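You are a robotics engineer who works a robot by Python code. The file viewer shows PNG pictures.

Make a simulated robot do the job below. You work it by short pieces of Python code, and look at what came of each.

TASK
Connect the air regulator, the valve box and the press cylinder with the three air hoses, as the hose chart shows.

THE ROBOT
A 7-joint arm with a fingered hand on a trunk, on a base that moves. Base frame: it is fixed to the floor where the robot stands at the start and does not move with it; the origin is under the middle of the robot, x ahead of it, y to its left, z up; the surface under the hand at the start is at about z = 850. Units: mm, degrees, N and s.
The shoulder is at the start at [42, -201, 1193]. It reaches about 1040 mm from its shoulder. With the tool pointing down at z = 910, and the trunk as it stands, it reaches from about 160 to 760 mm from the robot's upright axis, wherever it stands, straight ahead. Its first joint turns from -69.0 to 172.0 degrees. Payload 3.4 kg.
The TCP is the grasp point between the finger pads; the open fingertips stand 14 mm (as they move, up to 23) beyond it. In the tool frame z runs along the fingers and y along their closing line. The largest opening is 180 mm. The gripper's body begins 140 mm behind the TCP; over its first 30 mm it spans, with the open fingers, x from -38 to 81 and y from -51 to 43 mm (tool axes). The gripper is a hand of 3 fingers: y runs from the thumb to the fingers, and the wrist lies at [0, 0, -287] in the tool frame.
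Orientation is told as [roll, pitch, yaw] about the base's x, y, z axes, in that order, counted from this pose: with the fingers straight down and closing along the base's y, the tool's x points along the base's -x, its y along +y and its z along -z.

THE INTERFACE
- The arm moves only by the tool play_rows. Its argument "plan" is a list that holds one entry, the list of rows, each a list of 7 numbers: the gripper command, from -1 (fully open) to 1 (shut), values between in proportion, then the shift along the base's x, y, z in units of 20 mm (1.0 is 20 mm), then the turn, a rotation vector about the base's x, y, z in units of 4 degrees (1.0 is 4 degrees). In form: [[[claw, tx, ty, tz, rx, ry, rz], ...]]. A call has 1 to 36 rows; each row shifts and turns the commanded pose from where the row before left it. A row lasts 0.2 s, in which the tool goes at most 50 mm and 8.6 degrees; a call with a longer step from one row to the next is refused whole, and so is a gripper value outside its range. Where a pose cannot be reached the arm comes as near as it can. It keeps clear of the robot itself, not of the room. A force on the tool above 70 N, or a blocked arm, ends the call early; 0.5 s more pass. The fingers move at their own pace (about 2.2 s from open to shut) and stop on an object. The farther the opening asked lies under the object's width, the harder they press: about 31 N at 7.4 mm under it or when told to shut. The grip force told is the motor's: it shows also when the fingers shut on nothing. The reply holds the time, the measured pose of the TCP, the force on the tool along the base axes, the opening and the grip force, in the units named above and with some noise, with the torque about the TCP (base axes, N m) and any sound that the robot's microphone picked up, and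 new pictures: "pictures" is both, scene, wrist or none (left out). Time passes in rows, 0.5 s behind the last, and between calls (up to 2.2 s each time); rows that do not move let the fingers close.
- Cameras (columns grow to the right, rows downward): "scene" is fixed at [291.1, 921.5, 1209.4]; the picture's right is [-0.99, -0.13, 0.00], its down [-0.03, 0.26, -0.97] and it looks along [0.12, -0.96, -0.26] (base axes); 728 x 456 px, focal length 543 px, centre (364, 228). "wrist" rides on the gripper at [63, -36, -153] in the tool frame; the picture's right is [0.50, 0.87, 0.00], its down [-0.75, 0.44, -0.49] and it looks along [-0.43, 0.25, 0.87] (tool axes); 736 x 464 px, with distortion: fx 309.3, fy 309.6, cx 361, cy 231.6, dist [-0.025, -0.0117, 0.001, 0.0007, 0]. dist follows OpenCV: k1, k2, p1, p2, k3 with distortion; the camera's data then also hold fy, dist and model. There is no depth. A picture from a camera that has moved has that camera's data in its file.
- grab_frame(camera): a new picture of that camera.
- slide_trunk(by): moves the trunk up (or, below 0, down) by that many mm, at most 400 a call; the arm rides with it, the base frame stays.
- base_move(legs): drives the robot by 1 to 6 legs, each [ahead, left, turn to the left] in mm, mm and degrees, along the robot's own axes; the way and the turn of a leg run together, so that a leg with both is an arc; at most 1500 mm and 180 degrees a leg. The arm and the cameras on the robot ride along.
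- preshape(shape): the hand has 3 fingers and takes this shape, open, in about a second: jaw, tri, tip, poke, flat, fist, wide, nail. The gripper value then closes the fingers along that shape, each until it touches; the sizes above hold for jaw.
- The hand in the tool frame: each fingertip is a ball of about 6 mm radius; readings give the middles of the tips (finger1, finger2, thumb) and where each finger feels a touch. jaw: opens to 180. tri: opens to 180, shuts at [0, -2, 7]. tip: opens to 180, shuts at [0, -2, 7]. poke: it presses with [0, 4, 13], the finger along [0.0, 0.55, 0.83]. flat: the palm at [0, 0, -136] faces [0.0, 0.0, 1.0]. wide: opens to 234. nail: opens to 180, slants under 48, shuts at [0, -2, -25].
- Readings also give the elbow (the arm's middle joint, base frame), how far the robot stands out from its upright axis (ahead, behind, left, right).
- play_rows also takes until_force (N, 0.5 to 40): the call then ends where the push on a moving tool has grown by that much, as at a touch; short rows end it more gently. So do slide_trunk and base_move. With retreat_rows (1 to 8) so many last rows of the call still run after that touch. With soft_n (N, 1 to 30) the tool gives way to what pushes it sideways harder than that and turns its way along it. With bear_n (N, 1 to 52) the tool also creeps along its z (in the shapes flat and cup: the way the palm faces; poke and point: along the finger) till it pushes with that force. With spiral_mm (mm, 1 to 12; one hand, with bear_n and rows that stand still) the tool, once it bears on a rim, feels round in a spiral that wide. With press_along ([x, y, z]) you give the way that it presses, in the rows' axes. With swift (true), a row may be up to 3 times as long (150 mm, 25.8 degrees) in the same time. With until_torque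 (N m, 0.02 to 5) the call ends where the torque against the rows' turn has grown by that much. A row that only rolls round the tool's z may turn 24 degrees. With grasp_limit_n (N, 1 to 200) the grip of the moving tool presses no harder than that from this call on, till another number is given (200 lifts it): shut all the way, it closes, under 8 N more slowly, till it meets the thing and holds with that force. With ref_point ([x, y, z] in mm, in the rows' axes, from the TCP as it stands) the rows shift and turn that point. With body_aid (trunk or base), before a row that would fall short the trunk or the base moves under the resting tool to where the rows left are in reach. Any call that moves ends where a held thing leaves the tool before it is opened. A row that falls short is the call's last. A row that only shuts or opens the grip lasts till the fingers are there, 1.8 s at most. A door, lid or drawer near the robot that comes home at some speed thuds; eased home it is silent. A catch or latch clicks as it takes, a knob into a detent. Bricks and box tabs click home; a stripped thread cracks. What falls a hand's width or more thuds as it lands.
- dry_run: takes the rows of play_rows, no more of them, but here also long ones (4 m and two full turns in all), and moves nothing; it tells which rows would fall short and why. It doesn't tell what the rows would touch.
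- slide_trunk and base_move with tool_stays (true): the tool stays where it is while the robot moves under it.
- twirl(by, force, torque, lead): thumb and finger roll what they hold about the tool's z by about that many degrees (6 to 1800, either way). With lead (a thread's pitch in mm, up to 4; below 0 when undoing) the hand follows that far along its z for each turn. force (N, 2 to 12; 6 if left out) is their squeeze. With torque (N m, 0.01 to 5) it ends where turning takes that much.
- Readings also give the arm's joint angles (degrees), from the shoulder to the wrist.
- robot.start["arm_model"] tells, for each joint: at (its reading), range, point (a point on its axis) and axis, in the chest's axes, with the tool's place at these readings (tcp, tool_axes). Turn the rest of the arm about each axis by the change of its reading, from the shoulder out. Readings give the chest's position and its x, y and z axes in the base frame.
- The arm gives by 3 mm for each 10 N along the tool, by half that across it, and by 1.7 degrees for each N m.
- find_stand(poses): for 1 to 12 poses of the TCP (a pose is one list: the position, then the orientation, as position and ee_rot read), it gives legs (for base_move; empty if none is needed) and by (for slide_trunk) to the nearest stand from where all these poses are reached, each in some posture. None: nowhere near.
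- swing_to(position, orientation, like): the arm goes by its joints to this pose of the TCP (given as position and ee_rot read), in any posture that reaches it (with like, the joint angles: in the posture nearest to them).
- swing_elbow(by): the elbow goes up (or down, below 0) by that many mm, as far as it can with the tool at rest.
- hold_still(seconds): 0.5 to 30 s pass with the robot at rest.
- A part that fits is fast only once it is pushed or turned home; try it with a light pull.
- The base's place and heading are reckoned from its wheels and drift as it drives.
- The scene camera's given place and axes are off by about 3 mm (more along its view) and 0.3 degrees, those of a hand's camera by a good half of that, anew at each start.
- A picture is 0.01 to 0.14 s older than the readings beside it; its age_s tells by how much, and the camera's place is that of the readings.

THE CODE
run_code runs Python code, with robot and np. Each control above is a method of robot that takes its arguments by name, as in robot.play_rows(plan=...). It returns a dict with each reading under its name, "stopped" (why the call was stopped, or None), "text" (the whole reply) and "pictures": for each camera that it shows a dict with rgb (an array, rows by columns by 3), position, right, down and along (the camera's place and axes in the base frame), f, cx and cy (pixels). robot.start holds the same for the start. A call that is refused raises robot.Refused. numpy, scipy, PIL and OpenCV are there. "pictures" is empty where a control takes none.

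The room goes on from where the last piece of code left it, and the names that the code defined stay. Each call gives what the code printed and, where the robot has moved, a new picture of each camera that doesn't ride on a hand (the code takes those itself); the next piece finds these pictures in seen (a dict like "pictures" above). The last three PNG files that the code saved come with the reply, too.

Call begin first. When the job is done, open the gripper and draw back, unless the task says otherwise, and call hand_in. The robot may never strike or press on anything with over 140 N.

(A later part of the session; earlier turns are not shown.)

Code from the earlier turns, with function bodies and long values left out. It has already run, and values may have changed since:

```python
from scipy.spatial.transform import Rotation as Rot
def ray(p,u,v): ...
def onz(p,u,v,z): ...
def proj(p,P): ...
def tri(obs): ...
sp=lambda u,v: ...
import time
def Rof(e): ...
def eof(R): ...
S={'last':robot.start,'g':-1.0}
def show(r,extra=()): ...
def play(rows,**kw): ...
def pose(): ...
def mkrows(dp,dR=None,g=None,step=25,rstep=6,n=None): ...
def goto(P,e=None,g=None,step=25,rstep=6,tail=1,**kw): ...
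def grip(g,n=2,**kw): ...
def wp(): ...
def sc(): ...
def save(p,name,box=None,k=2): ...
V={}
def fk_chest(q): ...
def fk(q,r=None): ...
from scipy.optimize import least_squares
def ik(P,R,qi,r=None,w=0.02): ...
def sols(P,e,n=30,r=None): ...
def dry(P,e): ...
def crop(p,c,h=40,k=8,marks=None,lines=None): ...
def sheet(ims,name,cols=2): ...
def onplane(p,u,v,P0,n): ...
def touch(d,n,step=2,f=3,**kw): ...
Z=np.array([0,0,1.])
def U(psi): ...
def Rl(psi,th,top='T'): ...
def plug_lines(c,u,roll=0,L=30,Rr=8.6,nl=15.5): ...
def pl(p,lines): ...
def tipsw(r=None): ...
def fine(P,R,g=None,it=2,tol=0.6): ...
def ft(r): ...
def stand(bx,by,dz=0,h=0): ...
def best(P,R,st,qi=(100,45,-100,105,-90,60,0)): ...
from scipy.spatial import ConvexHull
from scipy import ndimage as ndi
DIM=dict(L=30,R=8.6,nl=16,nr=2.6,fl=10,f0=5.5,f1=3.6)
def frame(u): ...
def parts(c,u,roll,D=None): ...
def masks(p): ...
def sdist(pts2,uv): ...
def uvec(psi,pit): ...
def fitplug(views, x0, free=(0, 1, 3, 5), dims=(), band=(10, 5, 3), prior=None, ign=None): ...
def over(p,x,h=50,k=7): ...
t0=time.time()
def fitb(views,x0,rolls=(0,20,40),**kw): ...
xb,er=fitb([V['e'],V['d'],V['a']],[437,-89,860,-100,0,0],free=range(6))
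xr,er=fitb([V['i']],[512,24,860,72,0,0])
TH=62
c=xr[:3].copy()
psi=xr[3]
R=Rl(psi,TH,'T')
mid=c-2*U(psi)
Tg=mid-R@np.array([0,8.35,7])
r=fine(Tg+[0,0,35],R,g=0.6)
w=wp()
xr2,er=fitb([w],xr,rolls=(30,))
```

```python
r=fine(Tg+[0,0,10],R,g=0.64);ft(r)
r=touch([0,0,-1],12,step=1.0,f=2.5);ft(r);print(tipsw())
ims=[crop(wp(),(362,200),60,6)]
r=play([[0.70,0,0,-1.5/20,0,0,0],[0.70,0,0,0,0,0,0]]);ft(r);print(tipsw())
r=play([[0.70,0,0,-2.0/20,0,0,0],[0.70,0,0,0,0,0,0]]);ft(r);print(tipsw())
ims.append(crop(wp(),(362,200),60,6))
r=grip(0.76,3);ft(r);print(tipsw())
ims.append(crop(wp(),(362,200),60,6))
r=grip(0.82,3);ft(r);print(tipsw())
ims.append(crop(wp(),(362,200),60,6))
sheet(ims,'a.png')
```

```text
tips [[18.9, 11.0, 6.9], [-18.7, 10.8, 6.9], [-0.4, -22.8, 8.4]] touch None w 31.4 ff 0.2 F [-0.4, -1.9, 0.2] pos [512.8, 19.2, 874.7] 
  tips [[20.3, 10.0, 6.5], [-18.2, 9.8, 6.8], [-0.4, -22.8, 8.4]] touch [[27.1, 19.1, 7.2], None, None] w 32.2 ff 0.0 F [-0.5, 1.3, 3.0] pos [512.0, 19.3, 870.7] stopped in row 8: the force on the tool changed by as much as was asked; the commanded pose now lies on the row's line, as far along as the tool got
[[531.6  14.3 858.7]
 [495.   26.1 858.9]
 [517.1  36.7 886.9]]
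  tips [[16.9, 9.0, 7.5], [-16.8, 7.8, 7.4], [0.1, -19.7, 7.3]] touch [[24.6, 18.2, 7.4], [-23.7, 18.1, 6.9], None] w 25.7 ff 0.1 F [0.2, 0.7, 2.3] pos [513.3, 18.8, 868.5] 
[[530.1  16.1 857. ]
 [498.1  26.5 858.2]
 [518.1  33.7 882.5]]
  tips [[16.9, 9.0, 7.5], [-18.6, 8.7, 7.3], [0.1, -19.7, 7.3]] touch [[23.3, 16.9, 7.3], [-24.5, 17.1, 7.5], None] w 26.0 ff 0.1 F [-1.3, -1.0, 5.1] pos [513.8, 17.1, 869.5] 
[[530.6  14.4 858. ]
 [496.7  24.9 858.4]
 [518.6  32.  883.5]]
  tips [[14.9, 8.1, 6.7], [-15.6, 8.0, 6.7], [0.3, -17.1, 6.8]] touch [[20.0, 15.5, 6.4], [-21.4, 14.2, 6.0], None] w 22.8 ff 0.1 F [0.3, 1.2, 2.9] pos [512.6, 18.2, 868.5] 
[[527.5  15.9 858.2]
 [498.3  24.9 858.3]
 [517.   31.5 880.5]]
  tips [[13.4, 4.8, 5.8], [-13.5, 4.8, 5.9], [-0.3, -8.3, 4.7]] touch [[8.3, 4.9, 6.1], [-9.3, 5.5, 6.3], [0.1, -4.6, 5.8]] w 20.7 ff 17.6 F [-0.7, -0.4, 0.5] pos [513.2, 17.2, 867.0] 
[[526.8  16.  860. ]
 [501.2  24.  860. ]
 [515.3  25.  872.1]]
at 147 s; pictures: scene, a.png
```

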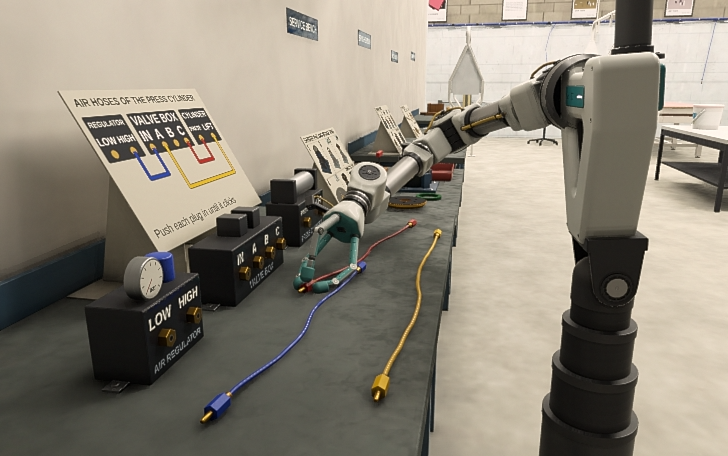

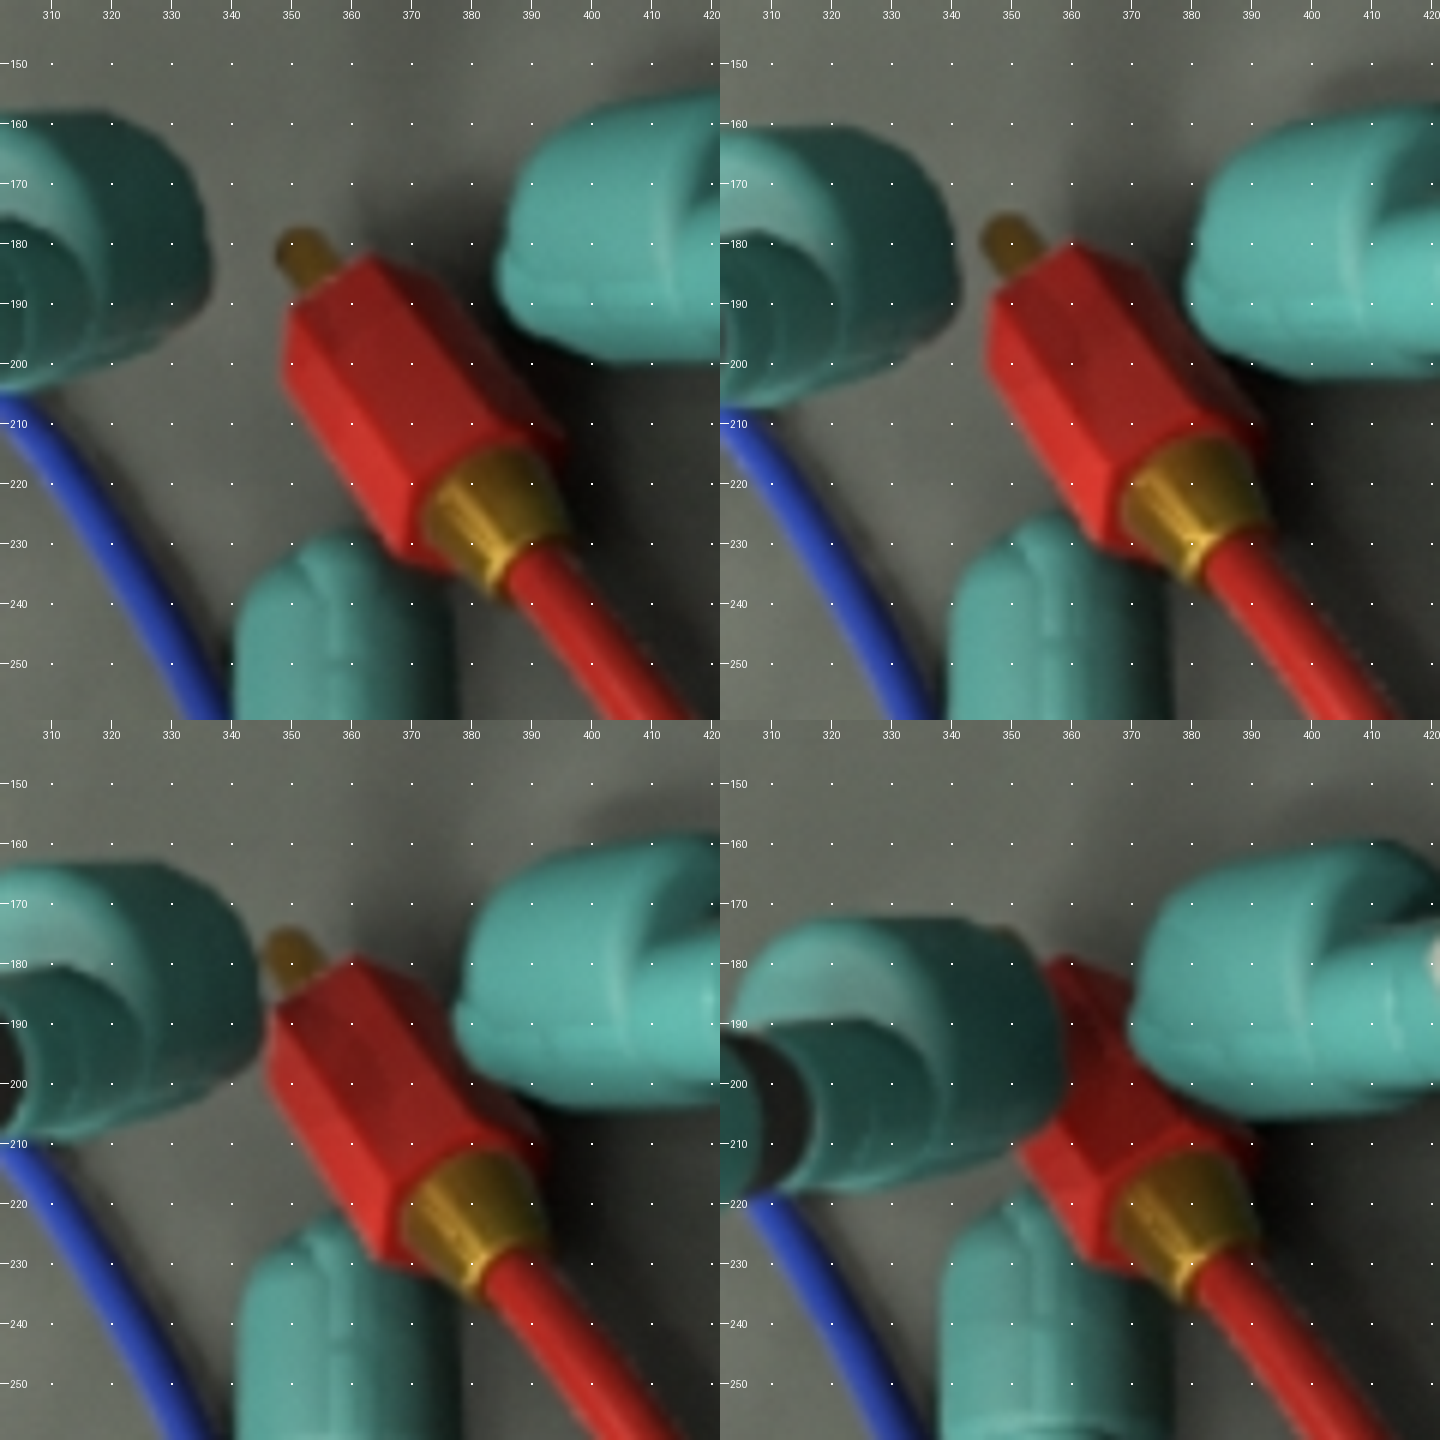

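```python
r=play([[S['g'],0,0,3/20,0,0,0]]*4+[[S['g'],0,0,0,0,0,0]]*2);ft(r)
ims=[crop(wp(),(362,200),60,6)]
r=play([[S['g'],0,0,6/20,0,0,0]]*6+[[S['g'],0,0,0,0,0,0]]*2);ft(r)
w=wp();ims.append(crop(w,(362,200),60,6))
def scavg(n=5):
    ims=[sc() for i in range(n)];s=dict(ims[0]);s['rgb']=np.mean([i['rgb'] for i in ims],0).astype(np.uint8);return s
s=scavg();ims.append(crop(s,proj(s,pose()[0])[0],45,8))
sheet(ims,'a.png');show(r,['joint angles','elbow'])
```

```text
tips [[13.2, 6.0, 6.5], [-12.8, 6.5, 6.3], [-0.3, -8.3, 4.7]] touch [[8.3, 6.0, 5.9], [-8.6, 5.2, 6.4], [0.1, -5.6, 6.2]] w 19.3 ff 14.0 F [-0.6, -0.1, 0.1] pos [513.2, 18.7, 878.4] 
  tips [[11.7, 8.0, 7.7], [-12.4, 7.5, 7.3], [-0.6, -14.6, 6.7]] touch None w 16.1 ff 0.2 F [-0.9, 0.8, -0.7] pos [514.3, 18.4, 887.3] stopped in row 4: the held thing left the tool; the commanded pose is now the measured one
stopped:stopped in row 4: the held thing left the tool; the commanded pose is now the measured one | position:[514.3, 18.4, 887.3] | ee_rot:[-62.0, -0.1, 162.8] | wrist_force:[-0.9, 0.8, -0.7] | wrist_torque:[-0.03, 0.04, -0.02] | width:16.1 | finger_force:0.2 | joint angles:[74.2, 58.9, -100.7, 111.4, -50.3, 15.3, -67.0] | elbow:[255.1, -514.9, 1112.9]
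at 150 s; pictures: scene, a.png
```

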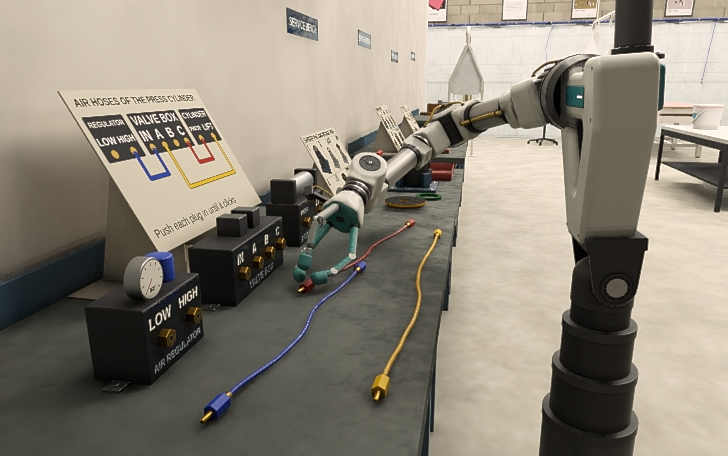

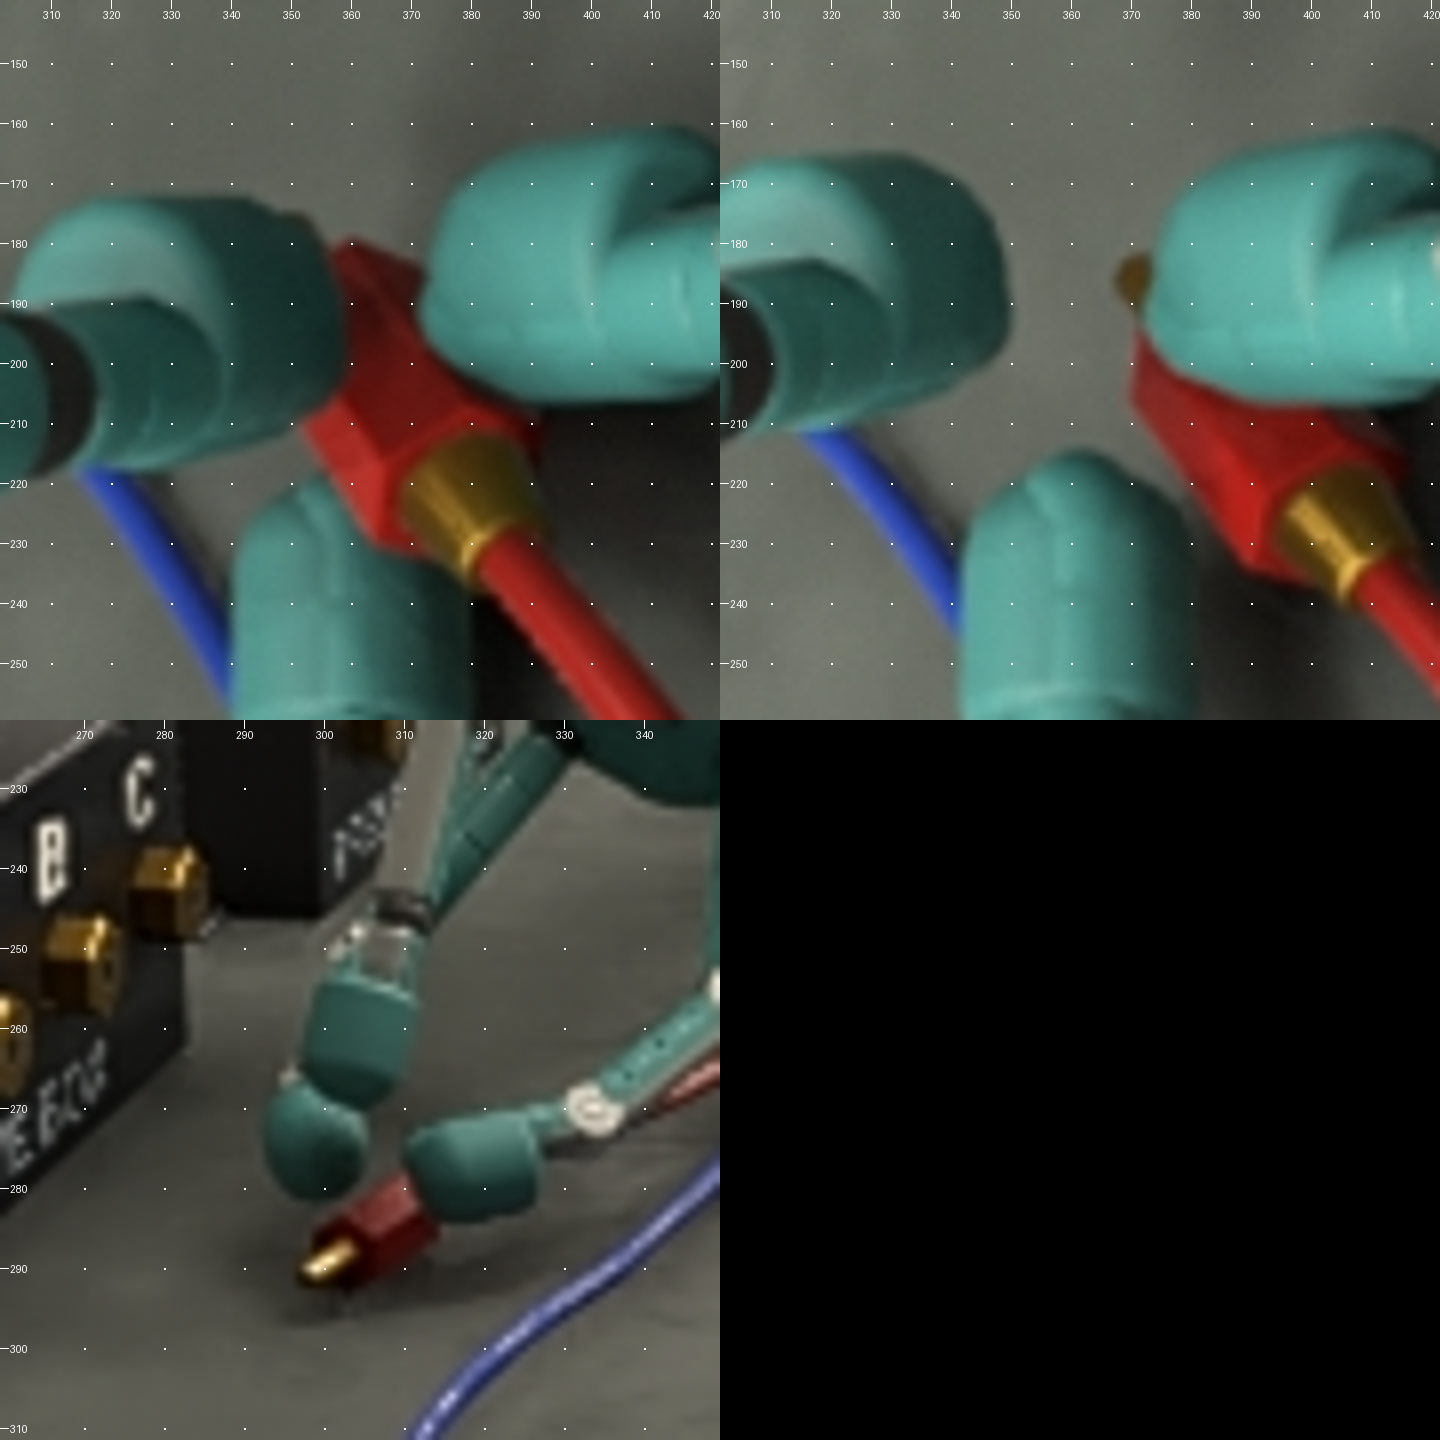

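```python
def locate(x0,R,g=0.6,hover=32):
    c=np.array(x0[:3],float);mid=c.copy();mid[2]=858
    r=fine(mid-R@np.array([0,8.35,7])+[0,0,hover],R,g=g)
    w=wp();x,er=fitb([w],x0,rolls=(30,));return x,er,w
x,er,w=locate([514,23,860,72,0,30],R);print(x,er)
def setdown(x,TH,top='T',back=2,press=2.5):
    R=Rl(x[3],TH,top);up=Rl(x[3],TH,'T')
    mid=x[:3]-back*U(x[3]);mid[2]=858
    Tg=mid-up@np.array([0,7.5,7])
    r=fine(Tg+[0,0,9],R,g=0.64)
    r=touch([0,0,-1],12,step=1.0,f=2.5);ft(r)
    r=play([[0.72,0,0,-press/20,0,0,0],[0.72,0,0,0,0,0,0]]);ft(r)
    return r
ims=[over(w,x,60,6)]
r=setdown(x,62);print(tipsw())
ims.append(crop(wp(),(362,200),60,6))
r=grip(1,4,grasp_limit_n=20);ft(r);print(tipsw())
ims.append(crop(wp(),(362,200),60,6))
r=play([[1,0,0,2/20,0,0,0]]*3+[[1,0,0,0,0,0,0]]);ft(r)
for i in range(4):
    r=robot.hold_still(seconds=1.5);S['last']=r;ft(r)
ims.append(crop(wp(),(362,200),60,6))
sheet(ims,'a.png')
```

```text
[516.9  21.6 860.   72.4   0.   33.8] 0.132
  tips [[19.2, 9.8, 6.5], [-19.9, 9.6, 7.6], [0.4, -23.1, 7.4]] touch [[26.0, 18.8, 7.2], [-27.0, 18.3, 7.1], None] w 31.2 ff 0.1 F [0.5, -0.2, 2.8] pos [514.3, 16.3, 869.8] stopped in row 11: the force on the tool changed by as much as was asked; the commanded pose now lies on the row's line, as far along as the tool got
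  tips [[15.9, 7.5, 6.2], [-16.2, 8.0, 7.2], [-0.6, -19.6, 7.2]] touch [[23.5, 16.7, 6.9], [-22.3, 17.7, 7.1], None] w 24.0 ff 0.0 F [0.8, 0.7, 3.8] pos [515.9, 17.6, 868.2] 
[[531.6  14.6 858.7]
 [501.3  25.  857.8]
 [520.1  32.6 882.2]]
  tips [[13.3, 5.2, 7.0], [-12.9, 5.1, 7.2], [0.0, -7.7, 4.7]] touch [[9.6, 5.4, 6.0], [-9.4, 5.1, 5.8], [-0.4, -5.4, 7.2]] w 13.4 ff 20.1 F [0.5, 0.7, 2.0] pos [515.7, 17.4, 867.9] 
[[529.5  16.9 860. ]
 [504.6  25.1 860. ]
 [518.1  24.8 872.5]]
  tips [[12.1, 6.2, 6.8], [-12.7, 6.0, 6.8], [0.0, -7.7, 4.7]] touch [[8.7, 6.1, 7.7], [-8.8, 5.9, 7.2], [-0.8, -3.6, 7.5]] w 13.3 ff 20.4 F [-0.6, -0.4, 0.0] pos [515.7, 17.8, 872.6] 
  tips [[13.0, 6.4, 7.5], [-11.6, 6.7, 6.1], [0.7, -6.3, 5.4]] touch [[8.7, 5.7, 7.7], [-10.0, 7.4, 6.7], [0.0, -3.1, 7.2]] w 13.3 ff 19.9 F [-0.2, -0.3, 0.3] pos [515.8, 17.9, 872.7] 
  tips [[11.4, 6.9, 6.8], [-13.6, 7.2, 7.8], [0.7, -5.3, 6.5]] touch [[8.6, 6.3, 7.3], [-9.5, 6.7, 7.1], [0.0, -3.9, 6.5]] w 11.7 ff 19.9 F [0.2, -0.2, -0.4] pos [515.8, 17.8, 872.6] 
  tips [[11.4, 6.9, 6.8], [-13.6, 7.2, 7.8], [0.7, -5.3, 6.5]] touch [[9.6, 6.9, 7.3], [-10.0, 7.1, 7.1], [-0.3, -3.1, 7.4]] w 11.7 ff 19.9 F [0.4, 0.0, -0.7] pos [515.8, 17.9, 872.7] 
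  tips [[11.4, 6.9, 6.8], [-13.6, 7.2, 7.8], [0.6, -7.4, 6.1]] touch [[8.5, 7.0, 7.5], [-8.6, 7.2, 6.9], [-0.3, -2.6, 7.2]] w 11.3 ff 20.0 F [-0.9, -0.9, 0.0] pos [515.8, 17.8, 872.6]
at 167 s; pictures: scene, a.png
```

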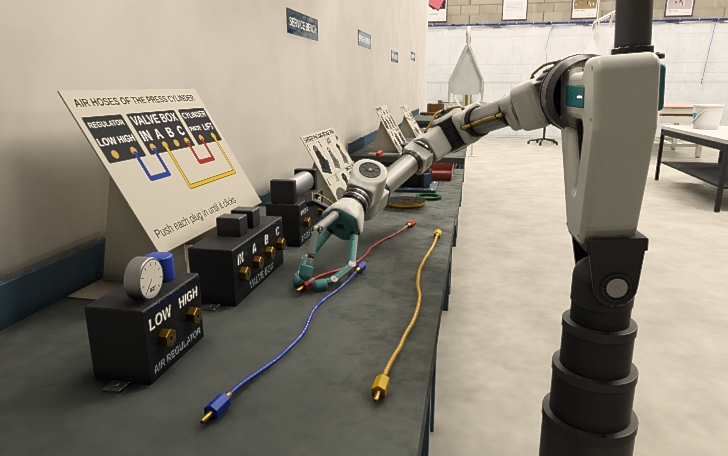

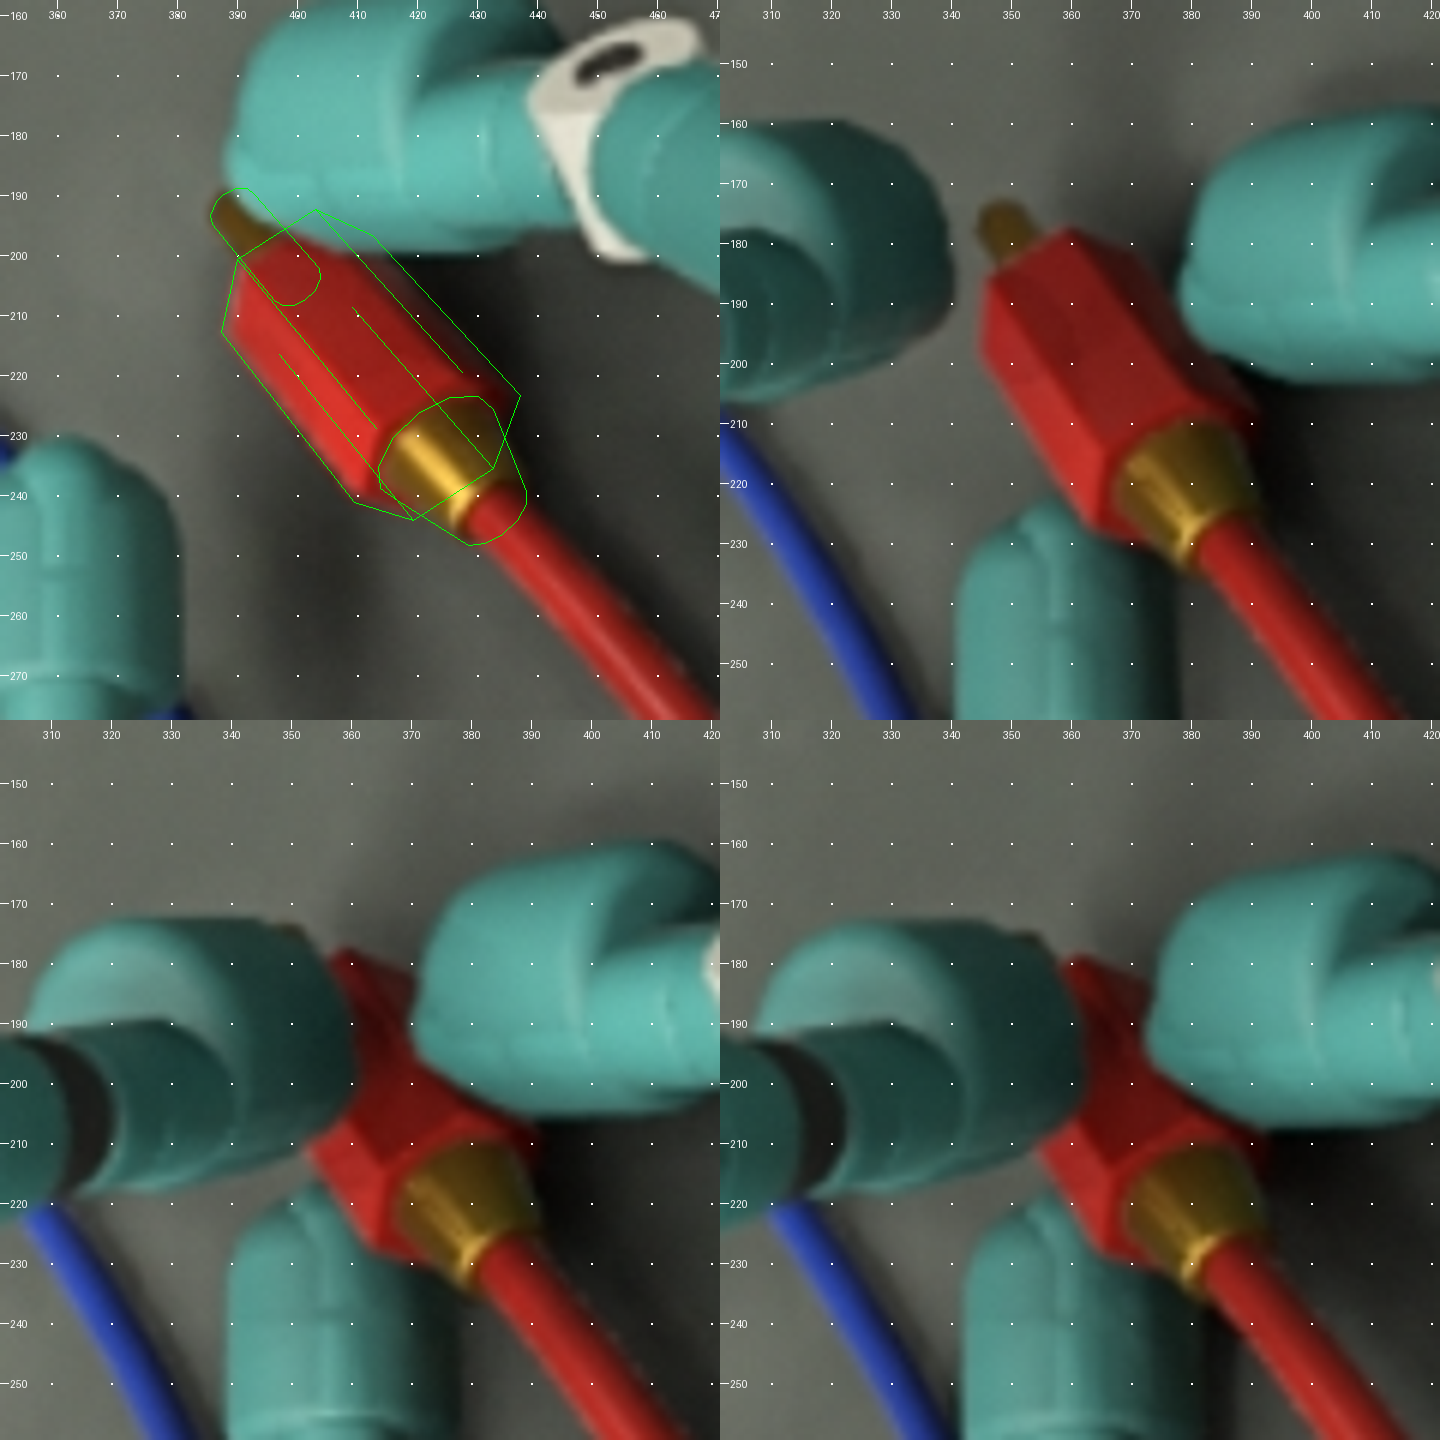

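```python
ims=[]
r=robot.hold_still(seconds=8);S['last']=r;ft(r);ims.append(crop(wp(),(362,200),50,6))
for i in range(3):
    r=play([[1,0,0,3/20,0,0,0]]*4+[[1,0,0,0,0,0,0]]);ft(r);ims.append(crop(wp(),(362,200),50,6))
    if r['stopped']:break
r=robot.hold_still(seconds=8);S['last']=r;ft(r);ims.append(crop(wp(),(362,200),50,6))
s=scavg();ims.append(crop(s,proj(s,pose()[0])[0],37,8))
sheet(ims,'a.png',3)
```

```text
tips [[11.4, 6.9, 6.8], [-13.6, 7.2, 7.8], [0.6, -7.4, 6.1]] touch [[9.1, 6.1, 7.0], [-8.9, 7.1, 7.8], [-0.2, -3.2, 8.4]] w 10.4 ff 20.2 F [-0.2, 0.0, 0.1] pos [515.8, 17.8, 872.7] 
  tips [[11.4, 6.9, 6.8], [-13.6, 7.2, 7.8], [0.6, -7.4, 6.1]] touch [[9.3, 7.2, 7.2], [-9.9, 7.1, 6.7], [0.3, -3.1, 8.2]] w 10.4 ff 20.4 F [0.0, -0.1, -0.2] pos [514.7, 16.1, 883.8] 
  tips [[11.4, 6.9, 6.8], [-13.6, 7.2, 7.8], [0.6, -7.4, 6.1]] touch [[9.1, 7.1, 7.6], [-10.3, 6.4, 7.6], [-0.3, -3.1, 8.0]] w 10.4 ff 20.0 F [0.5, 0.1, 0.5] pos [516.2, 16.9, 896.8] 
  tips [[11.4, 6.9, 6.8], [-13.6, 7.2, 7.8], [0.6, -7.4, 6.1]] touch [[9.1, 7.4, 7.5], [-9.7, 7.6, 6.9], [-0.1, -3.2, 7.6]] w 10.4 ff 19.9 F [0.4, -0.4, -0.2] pos [515.0, 16.3, 908.9] 
  tips [[11.4, 6.9, 6.8], [-13.6, 7.2, 7.8], [0.6, -7.4, 6.1]] touch [[9.6, 6.9, 7.7], [-10.8, 6.7, 7.0], [-0.6, -2.4, 7.4]] w 10.4 ff 19.7 F [-0.9, -0.1, 0.0] pos [514.9, 16.1, 908.6]
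at 187 s; pictures: scene, a.png
```

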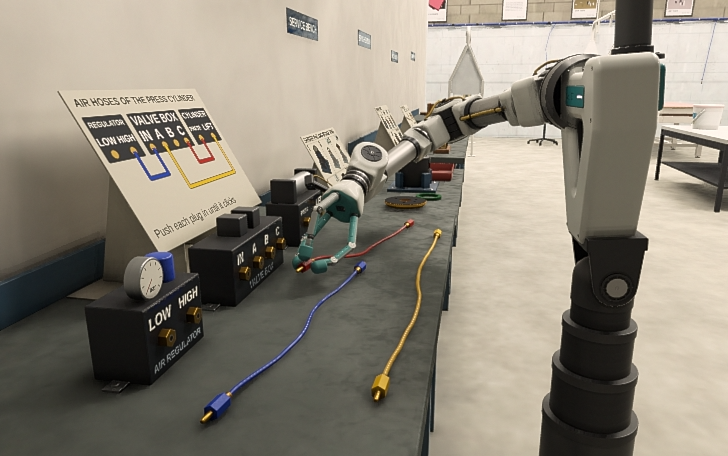

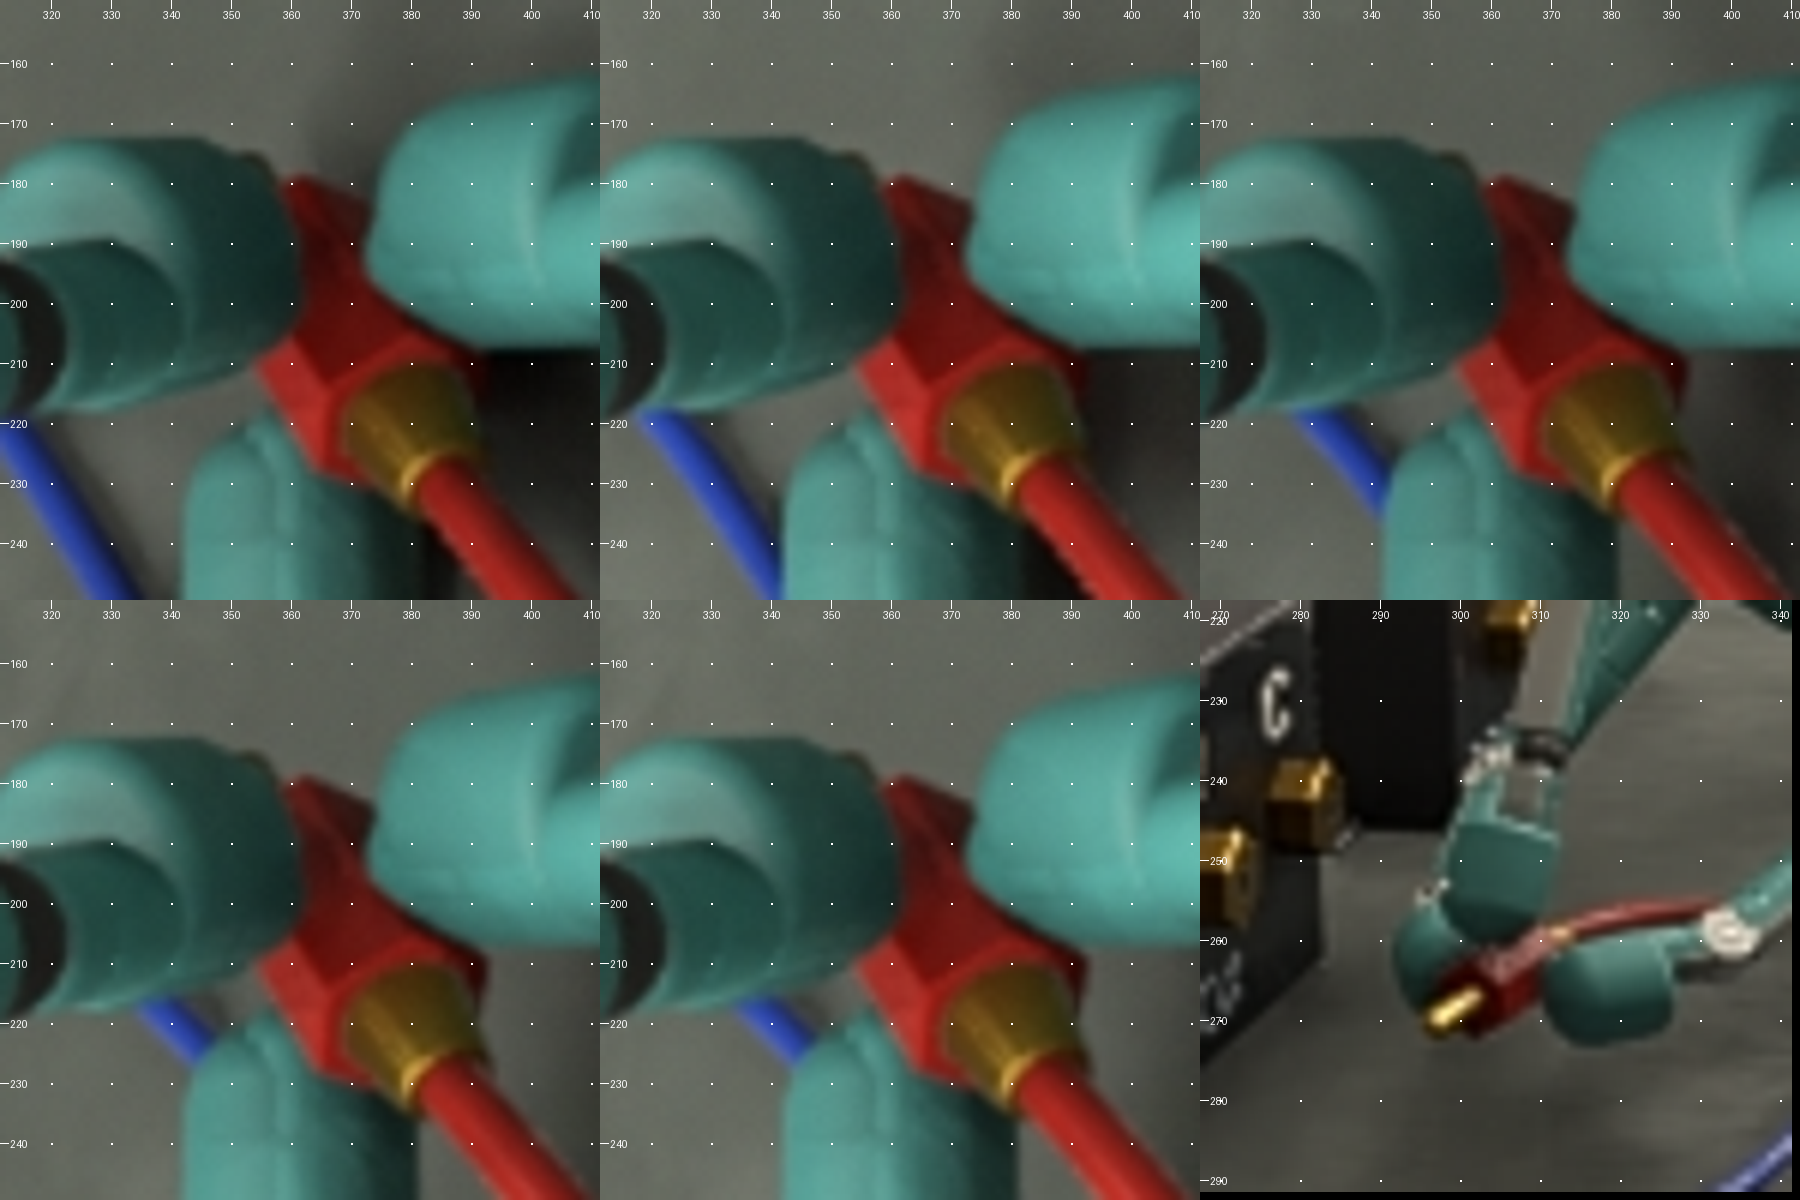

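```python
def wavg(n=3):
    ims=[wp() for i in range(n)];s=dict(ims[0]);s['rgb']=np.mean([i['rgb'] for i in ims],0).astype(np.uint8)
    for k in('position','right','down','along'): s[k]=np.mean([i[k] for i in ims],0)
    return s
def inhand(top='T',show_=True,th=62,back=2):
    w=wavg();p,R=pose()
    a={'T':0,'1':120,'2':-120}[top];RT=R@Rot.from_euler('z',a,degrees=True).as_matrix()
    t=np.radians(th);u=RT@np.array([0,-np.cos(t),np.sin(t)])
    tp=tipsw();side={'T':(0,1),'1':(1,2),'2':(0,2)}[top];m=(tp[side[0]]+tp[side[1]])/2
    c0=m+back*u;psi0=np.degrees(np.arctan2(u[1],u[0]));pit0=np.degrees(np.arcsin(u[2]))
    pri=lambda y:np.array([((y[:3]-m)@RT[:,0])/0.5,(y[3]-psi0)/2.0])
    x,er=fitb([w],[*c0,psi0,pit0,30],rolls=(25,35),free=range(6),prior=pri,band=(6,4,3))
    ux=uvec(x[3],x[4]);tip=x[:3]+ux*(DIM['L']/2+DIM['nl'])
    H=dict(tip=R.T@(tip-p),u=R.T@ux,c=R.T@(x[:3]-p),roll=x[5])
    print('fit',x,er,'nominal',c0,round(psi0,1),round(pit0,1),'| tool: tip',H['tip'],'c',H['c'],'u',np.round(H['u'],3).tolist())
    return H,x,w
H,x,w=inhand()
s=scavg()
sheet([over(w,x,50,7),over(s,x,25,14)],'a.png')
PC=np.array([591.4,-95,900.]);NP=-3.6
def dryR(P,R,n=12):
    p,Rc=pose();rows=mkrows(np.array(P,float)-p,R@Rc.T,n=n)
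    r=robot.dry_run(plan=[[list(map(float,x)) for x in rows]]);print(r['text'].split('\n')[0])
Rg=Rl(NP,62,'T')
dryR(PC-Rg@H['tip']-40*U(NP),Rg);dryR(PC-Rg@H['tip']+16*U(NP),Rg)
for st in ((0,0,0),(-80,0,0),(-80,0,80)):
    for n,P in (('pre',PC-Rg@H['tip']-40*U(NP)),('in',PC-Rg@H['tip']+16*U(NP))):
        q,e=ik(P,Rg,np.array([115,30,-120,125,-140,70,120.]),stand(*st));print(st,n,q,round(e,1),fk(q,stand(*st))[2][3])
```

```text
fit [517.2  27.7 897.3  73.5  -7.6  32.7] 0.189 nominal [515.4  21.3 898.9] 72.3 -0.1 | tool: tip [-1.9 -6.1 44.1] c [-1.3  4.5 15.7] u [-0.021, -0.35, 0.937]
would fall short: row 9, 10, 11 (row 9: joint 3, 4 at its end (1 is at the shoulder); short by 5.0 mm and 3.0 degrees; another posture of the arm reaches the last pose; with body_aid the robot looks for a place from which the rows are in reach)
every row is in reach
(0, 0, 0) pre [ 109.7   21.6 -124.7  140.9 -153.1  100.3  131.2] 0.0 [ 400.4 -318.2 1274.4]
(0, 0, 0) in [ 112.    25.2 -125.9  133.6 -154.1   90.1  126.1] 0.0 [ 389.4 -341.2 1285.4]
(-80, 0, 0) pre [ 112.3   25.3 -125.8  129.8 -153.8   86.5  124.2] 0.0 [ 308.5 -342.  1287.4]
(-80, 0, 0) in [ 112.7   26.4 -126.2  121.3 -153.6   77.8  119.9] 0.0 [ 305.1 -349.2 1288.7]
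(-80, 0, 80) pre [ 101.9   22.4 -129.6  124.5 -163.3   88.   128. ] 0.0 [ 326.2 -324.6 1302.6]
(-80, 0, 80) in [ 102.9   23.5 -129.1  116.3 -162.5   79.   124.4] 0.0 [ 323.3 -331.4 1308.5]
at 187 s; pictures: scene, a.png
```

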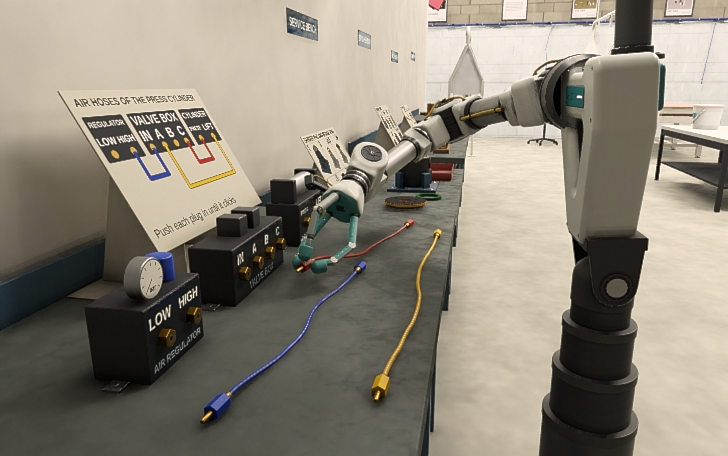

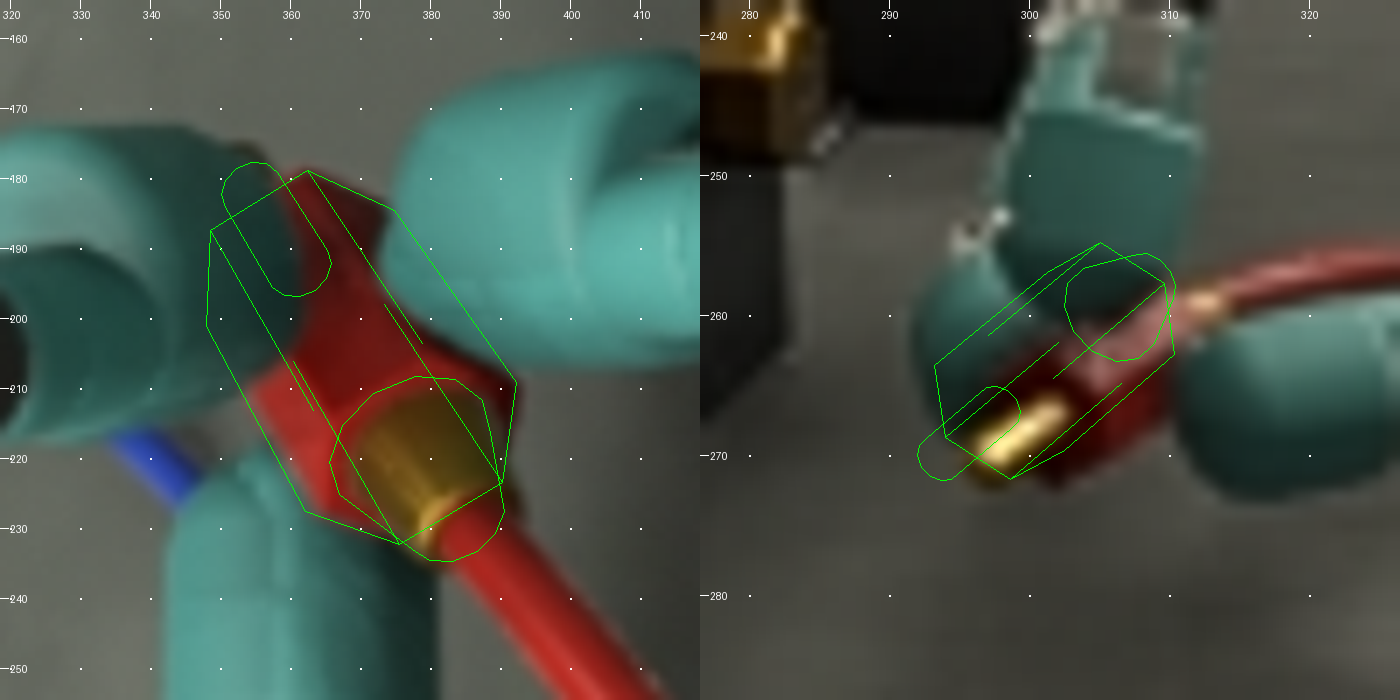

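```python
r=robot.base_move(legs=[[-90,0,0]],tool_stays=True);S['last']=r;show(r,['joint angles','elbow','robot x, y, heading','chest position']);ft(r)
dryR(PC-Rg@H['tip']-40*U(NP),Rg);dryR(PC-Rg@H['tip']+16*U(NP),Rg)
```

```text
stopped:None | position:[517.8, 15.8, 909.0] | ee_rot:[-61.9, -0.1, 162.3] | wrist_force:[1.5, -0.6, -0.1] | wrist_torque:[0.02, 0.06, 0.02] | width:10.4 | finger_force:20.3 | joint angles:[74.3, 51.8, -93.1, 96.8, -45.6, 25.4, -69.0] | elbow:[201.4, -481.4, 1103.0] | robot x, y, heading:[-84.7, -2.3, 0.1] | chest position:[-62.8, -5.1, 1195.1]
  tips [[11.4, 6.9, 6.8], [-13.6, 7.2, 7.8], [0.6, -7.4, 6.1]] touch [[9.1, 6.3, 6.6], [-11.2, 7.2, 7.5], [-0.3, -3.2, 7.2]] w 10.4 ff 20.3 F [1.5, -0.6, -0.1] pos [517.8, 15.8, 909.0] 
every row is in reach
every row is in reach
at 190 s; pictures: scene
```

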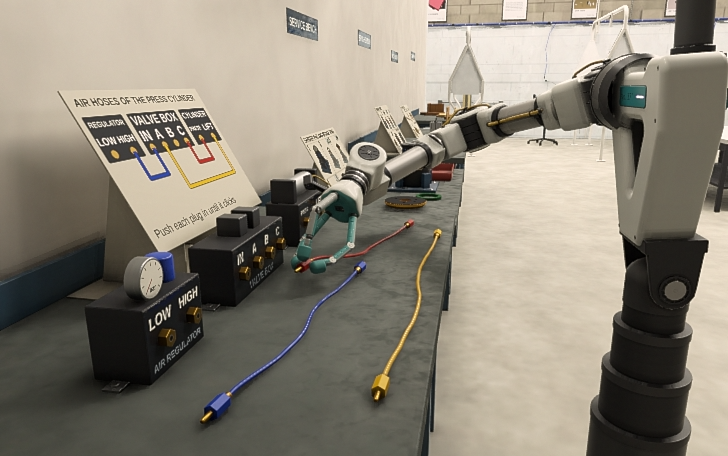

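```python
p0,_=pose();P1=PC-Rg@np.array([-0.5,-8,38])-40*U(NP)
for t in (0.25,0.5,0.75,1):
    r=goto(p0+(P1-p0)*t+[-15*np.sin(np.pi*t),0,0],Rl(72.3+(NP-72.3)*t,62,'T'),step=10,rstep=4,tail=1 if t<1 else 3)
    show(r,['joint angles','elbow'])
    if r['stopped'] or r['elbow'][2]<950: break
ft(r)
w=wavg();s=scavg()
save(w,'a.png');sheet([crop(w,(355,190),50,7),crop(s,(300,245),35,10)],'b.png')
```

```text
stopped:None | position:[505.2, -10.4, 908.5] | ee_rot:[-61.8, 0.1, 143.3] | wrist_force:[0.0, 0.3, -0.4] | wrist_torque:[-0.01, 0.03, -0.01] | width:10.3 | finger_force:20.6 | joint angles:[105.7, 51.1, -134.8, 111.7, -57.4, -9.4, -36.3] | elbow:[212.4, -487.1, 1224.3]
stopped:None | position:[500.4, -36.8, 911.6] | ee_rot:[-62.1, 0.1, 124.3] | wrist_force:[0.1, -0.3, 0.0] | wrist_torque:[0.0, -0.02, 0.03] | width:10.4 | finger_force:19.8 | joint angles:[109.3, 47.0, -146.7, 126.8, -25.2, -41.7, -57.6] | elbow:[225.2, -468.4, 1242.7]
stopped:None | position:[505.8, -64.7, 908.9] | ee_rot:[-62.2, -0.4, 105.2] | wrist_force:[0.0, 0.4, -0.5] | wrist_torque:[-0.01, -0.01, 0.0] | width:10.0 | finger_force:19.9 | joint angles:[99.5, 44.5, -136.8, 133.6, -10.0, -68.4, -63.3] | elbow:[243.5, -456.9, 1196.3]
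stopped:None | position:[514.9, -90.4, 911.0] | ee_rot:[-61.9, 0.5, 86.6] | wrist_force:[0.0, 0.3, -0.9] | wrist_torque:[-0.01, 0.0, 0.02] | width:9.9 | finger_force:20.4 | joint angles:[90.1, 38.0, -124.6, 133.2, 2.4, -92.2, -62.5] | elbow:[271.8, -419.1, 1156.3]
  tips [[11.4, 6.9, 6.8], [-12.8, 6.4, 7.3], [-0.3, -6.1, 6.1]] touch [[9.0, 7.3, 7.1], [-9.8, 7.2, 7.4], [-0.5, -3.2, 8.2]] w 9.9 ff 20.4 F [0.0, 0.3, -0.9] pos [514.9, -90.4, 911.0]
at 198 s; pictures: scene, a.png, b.png
```

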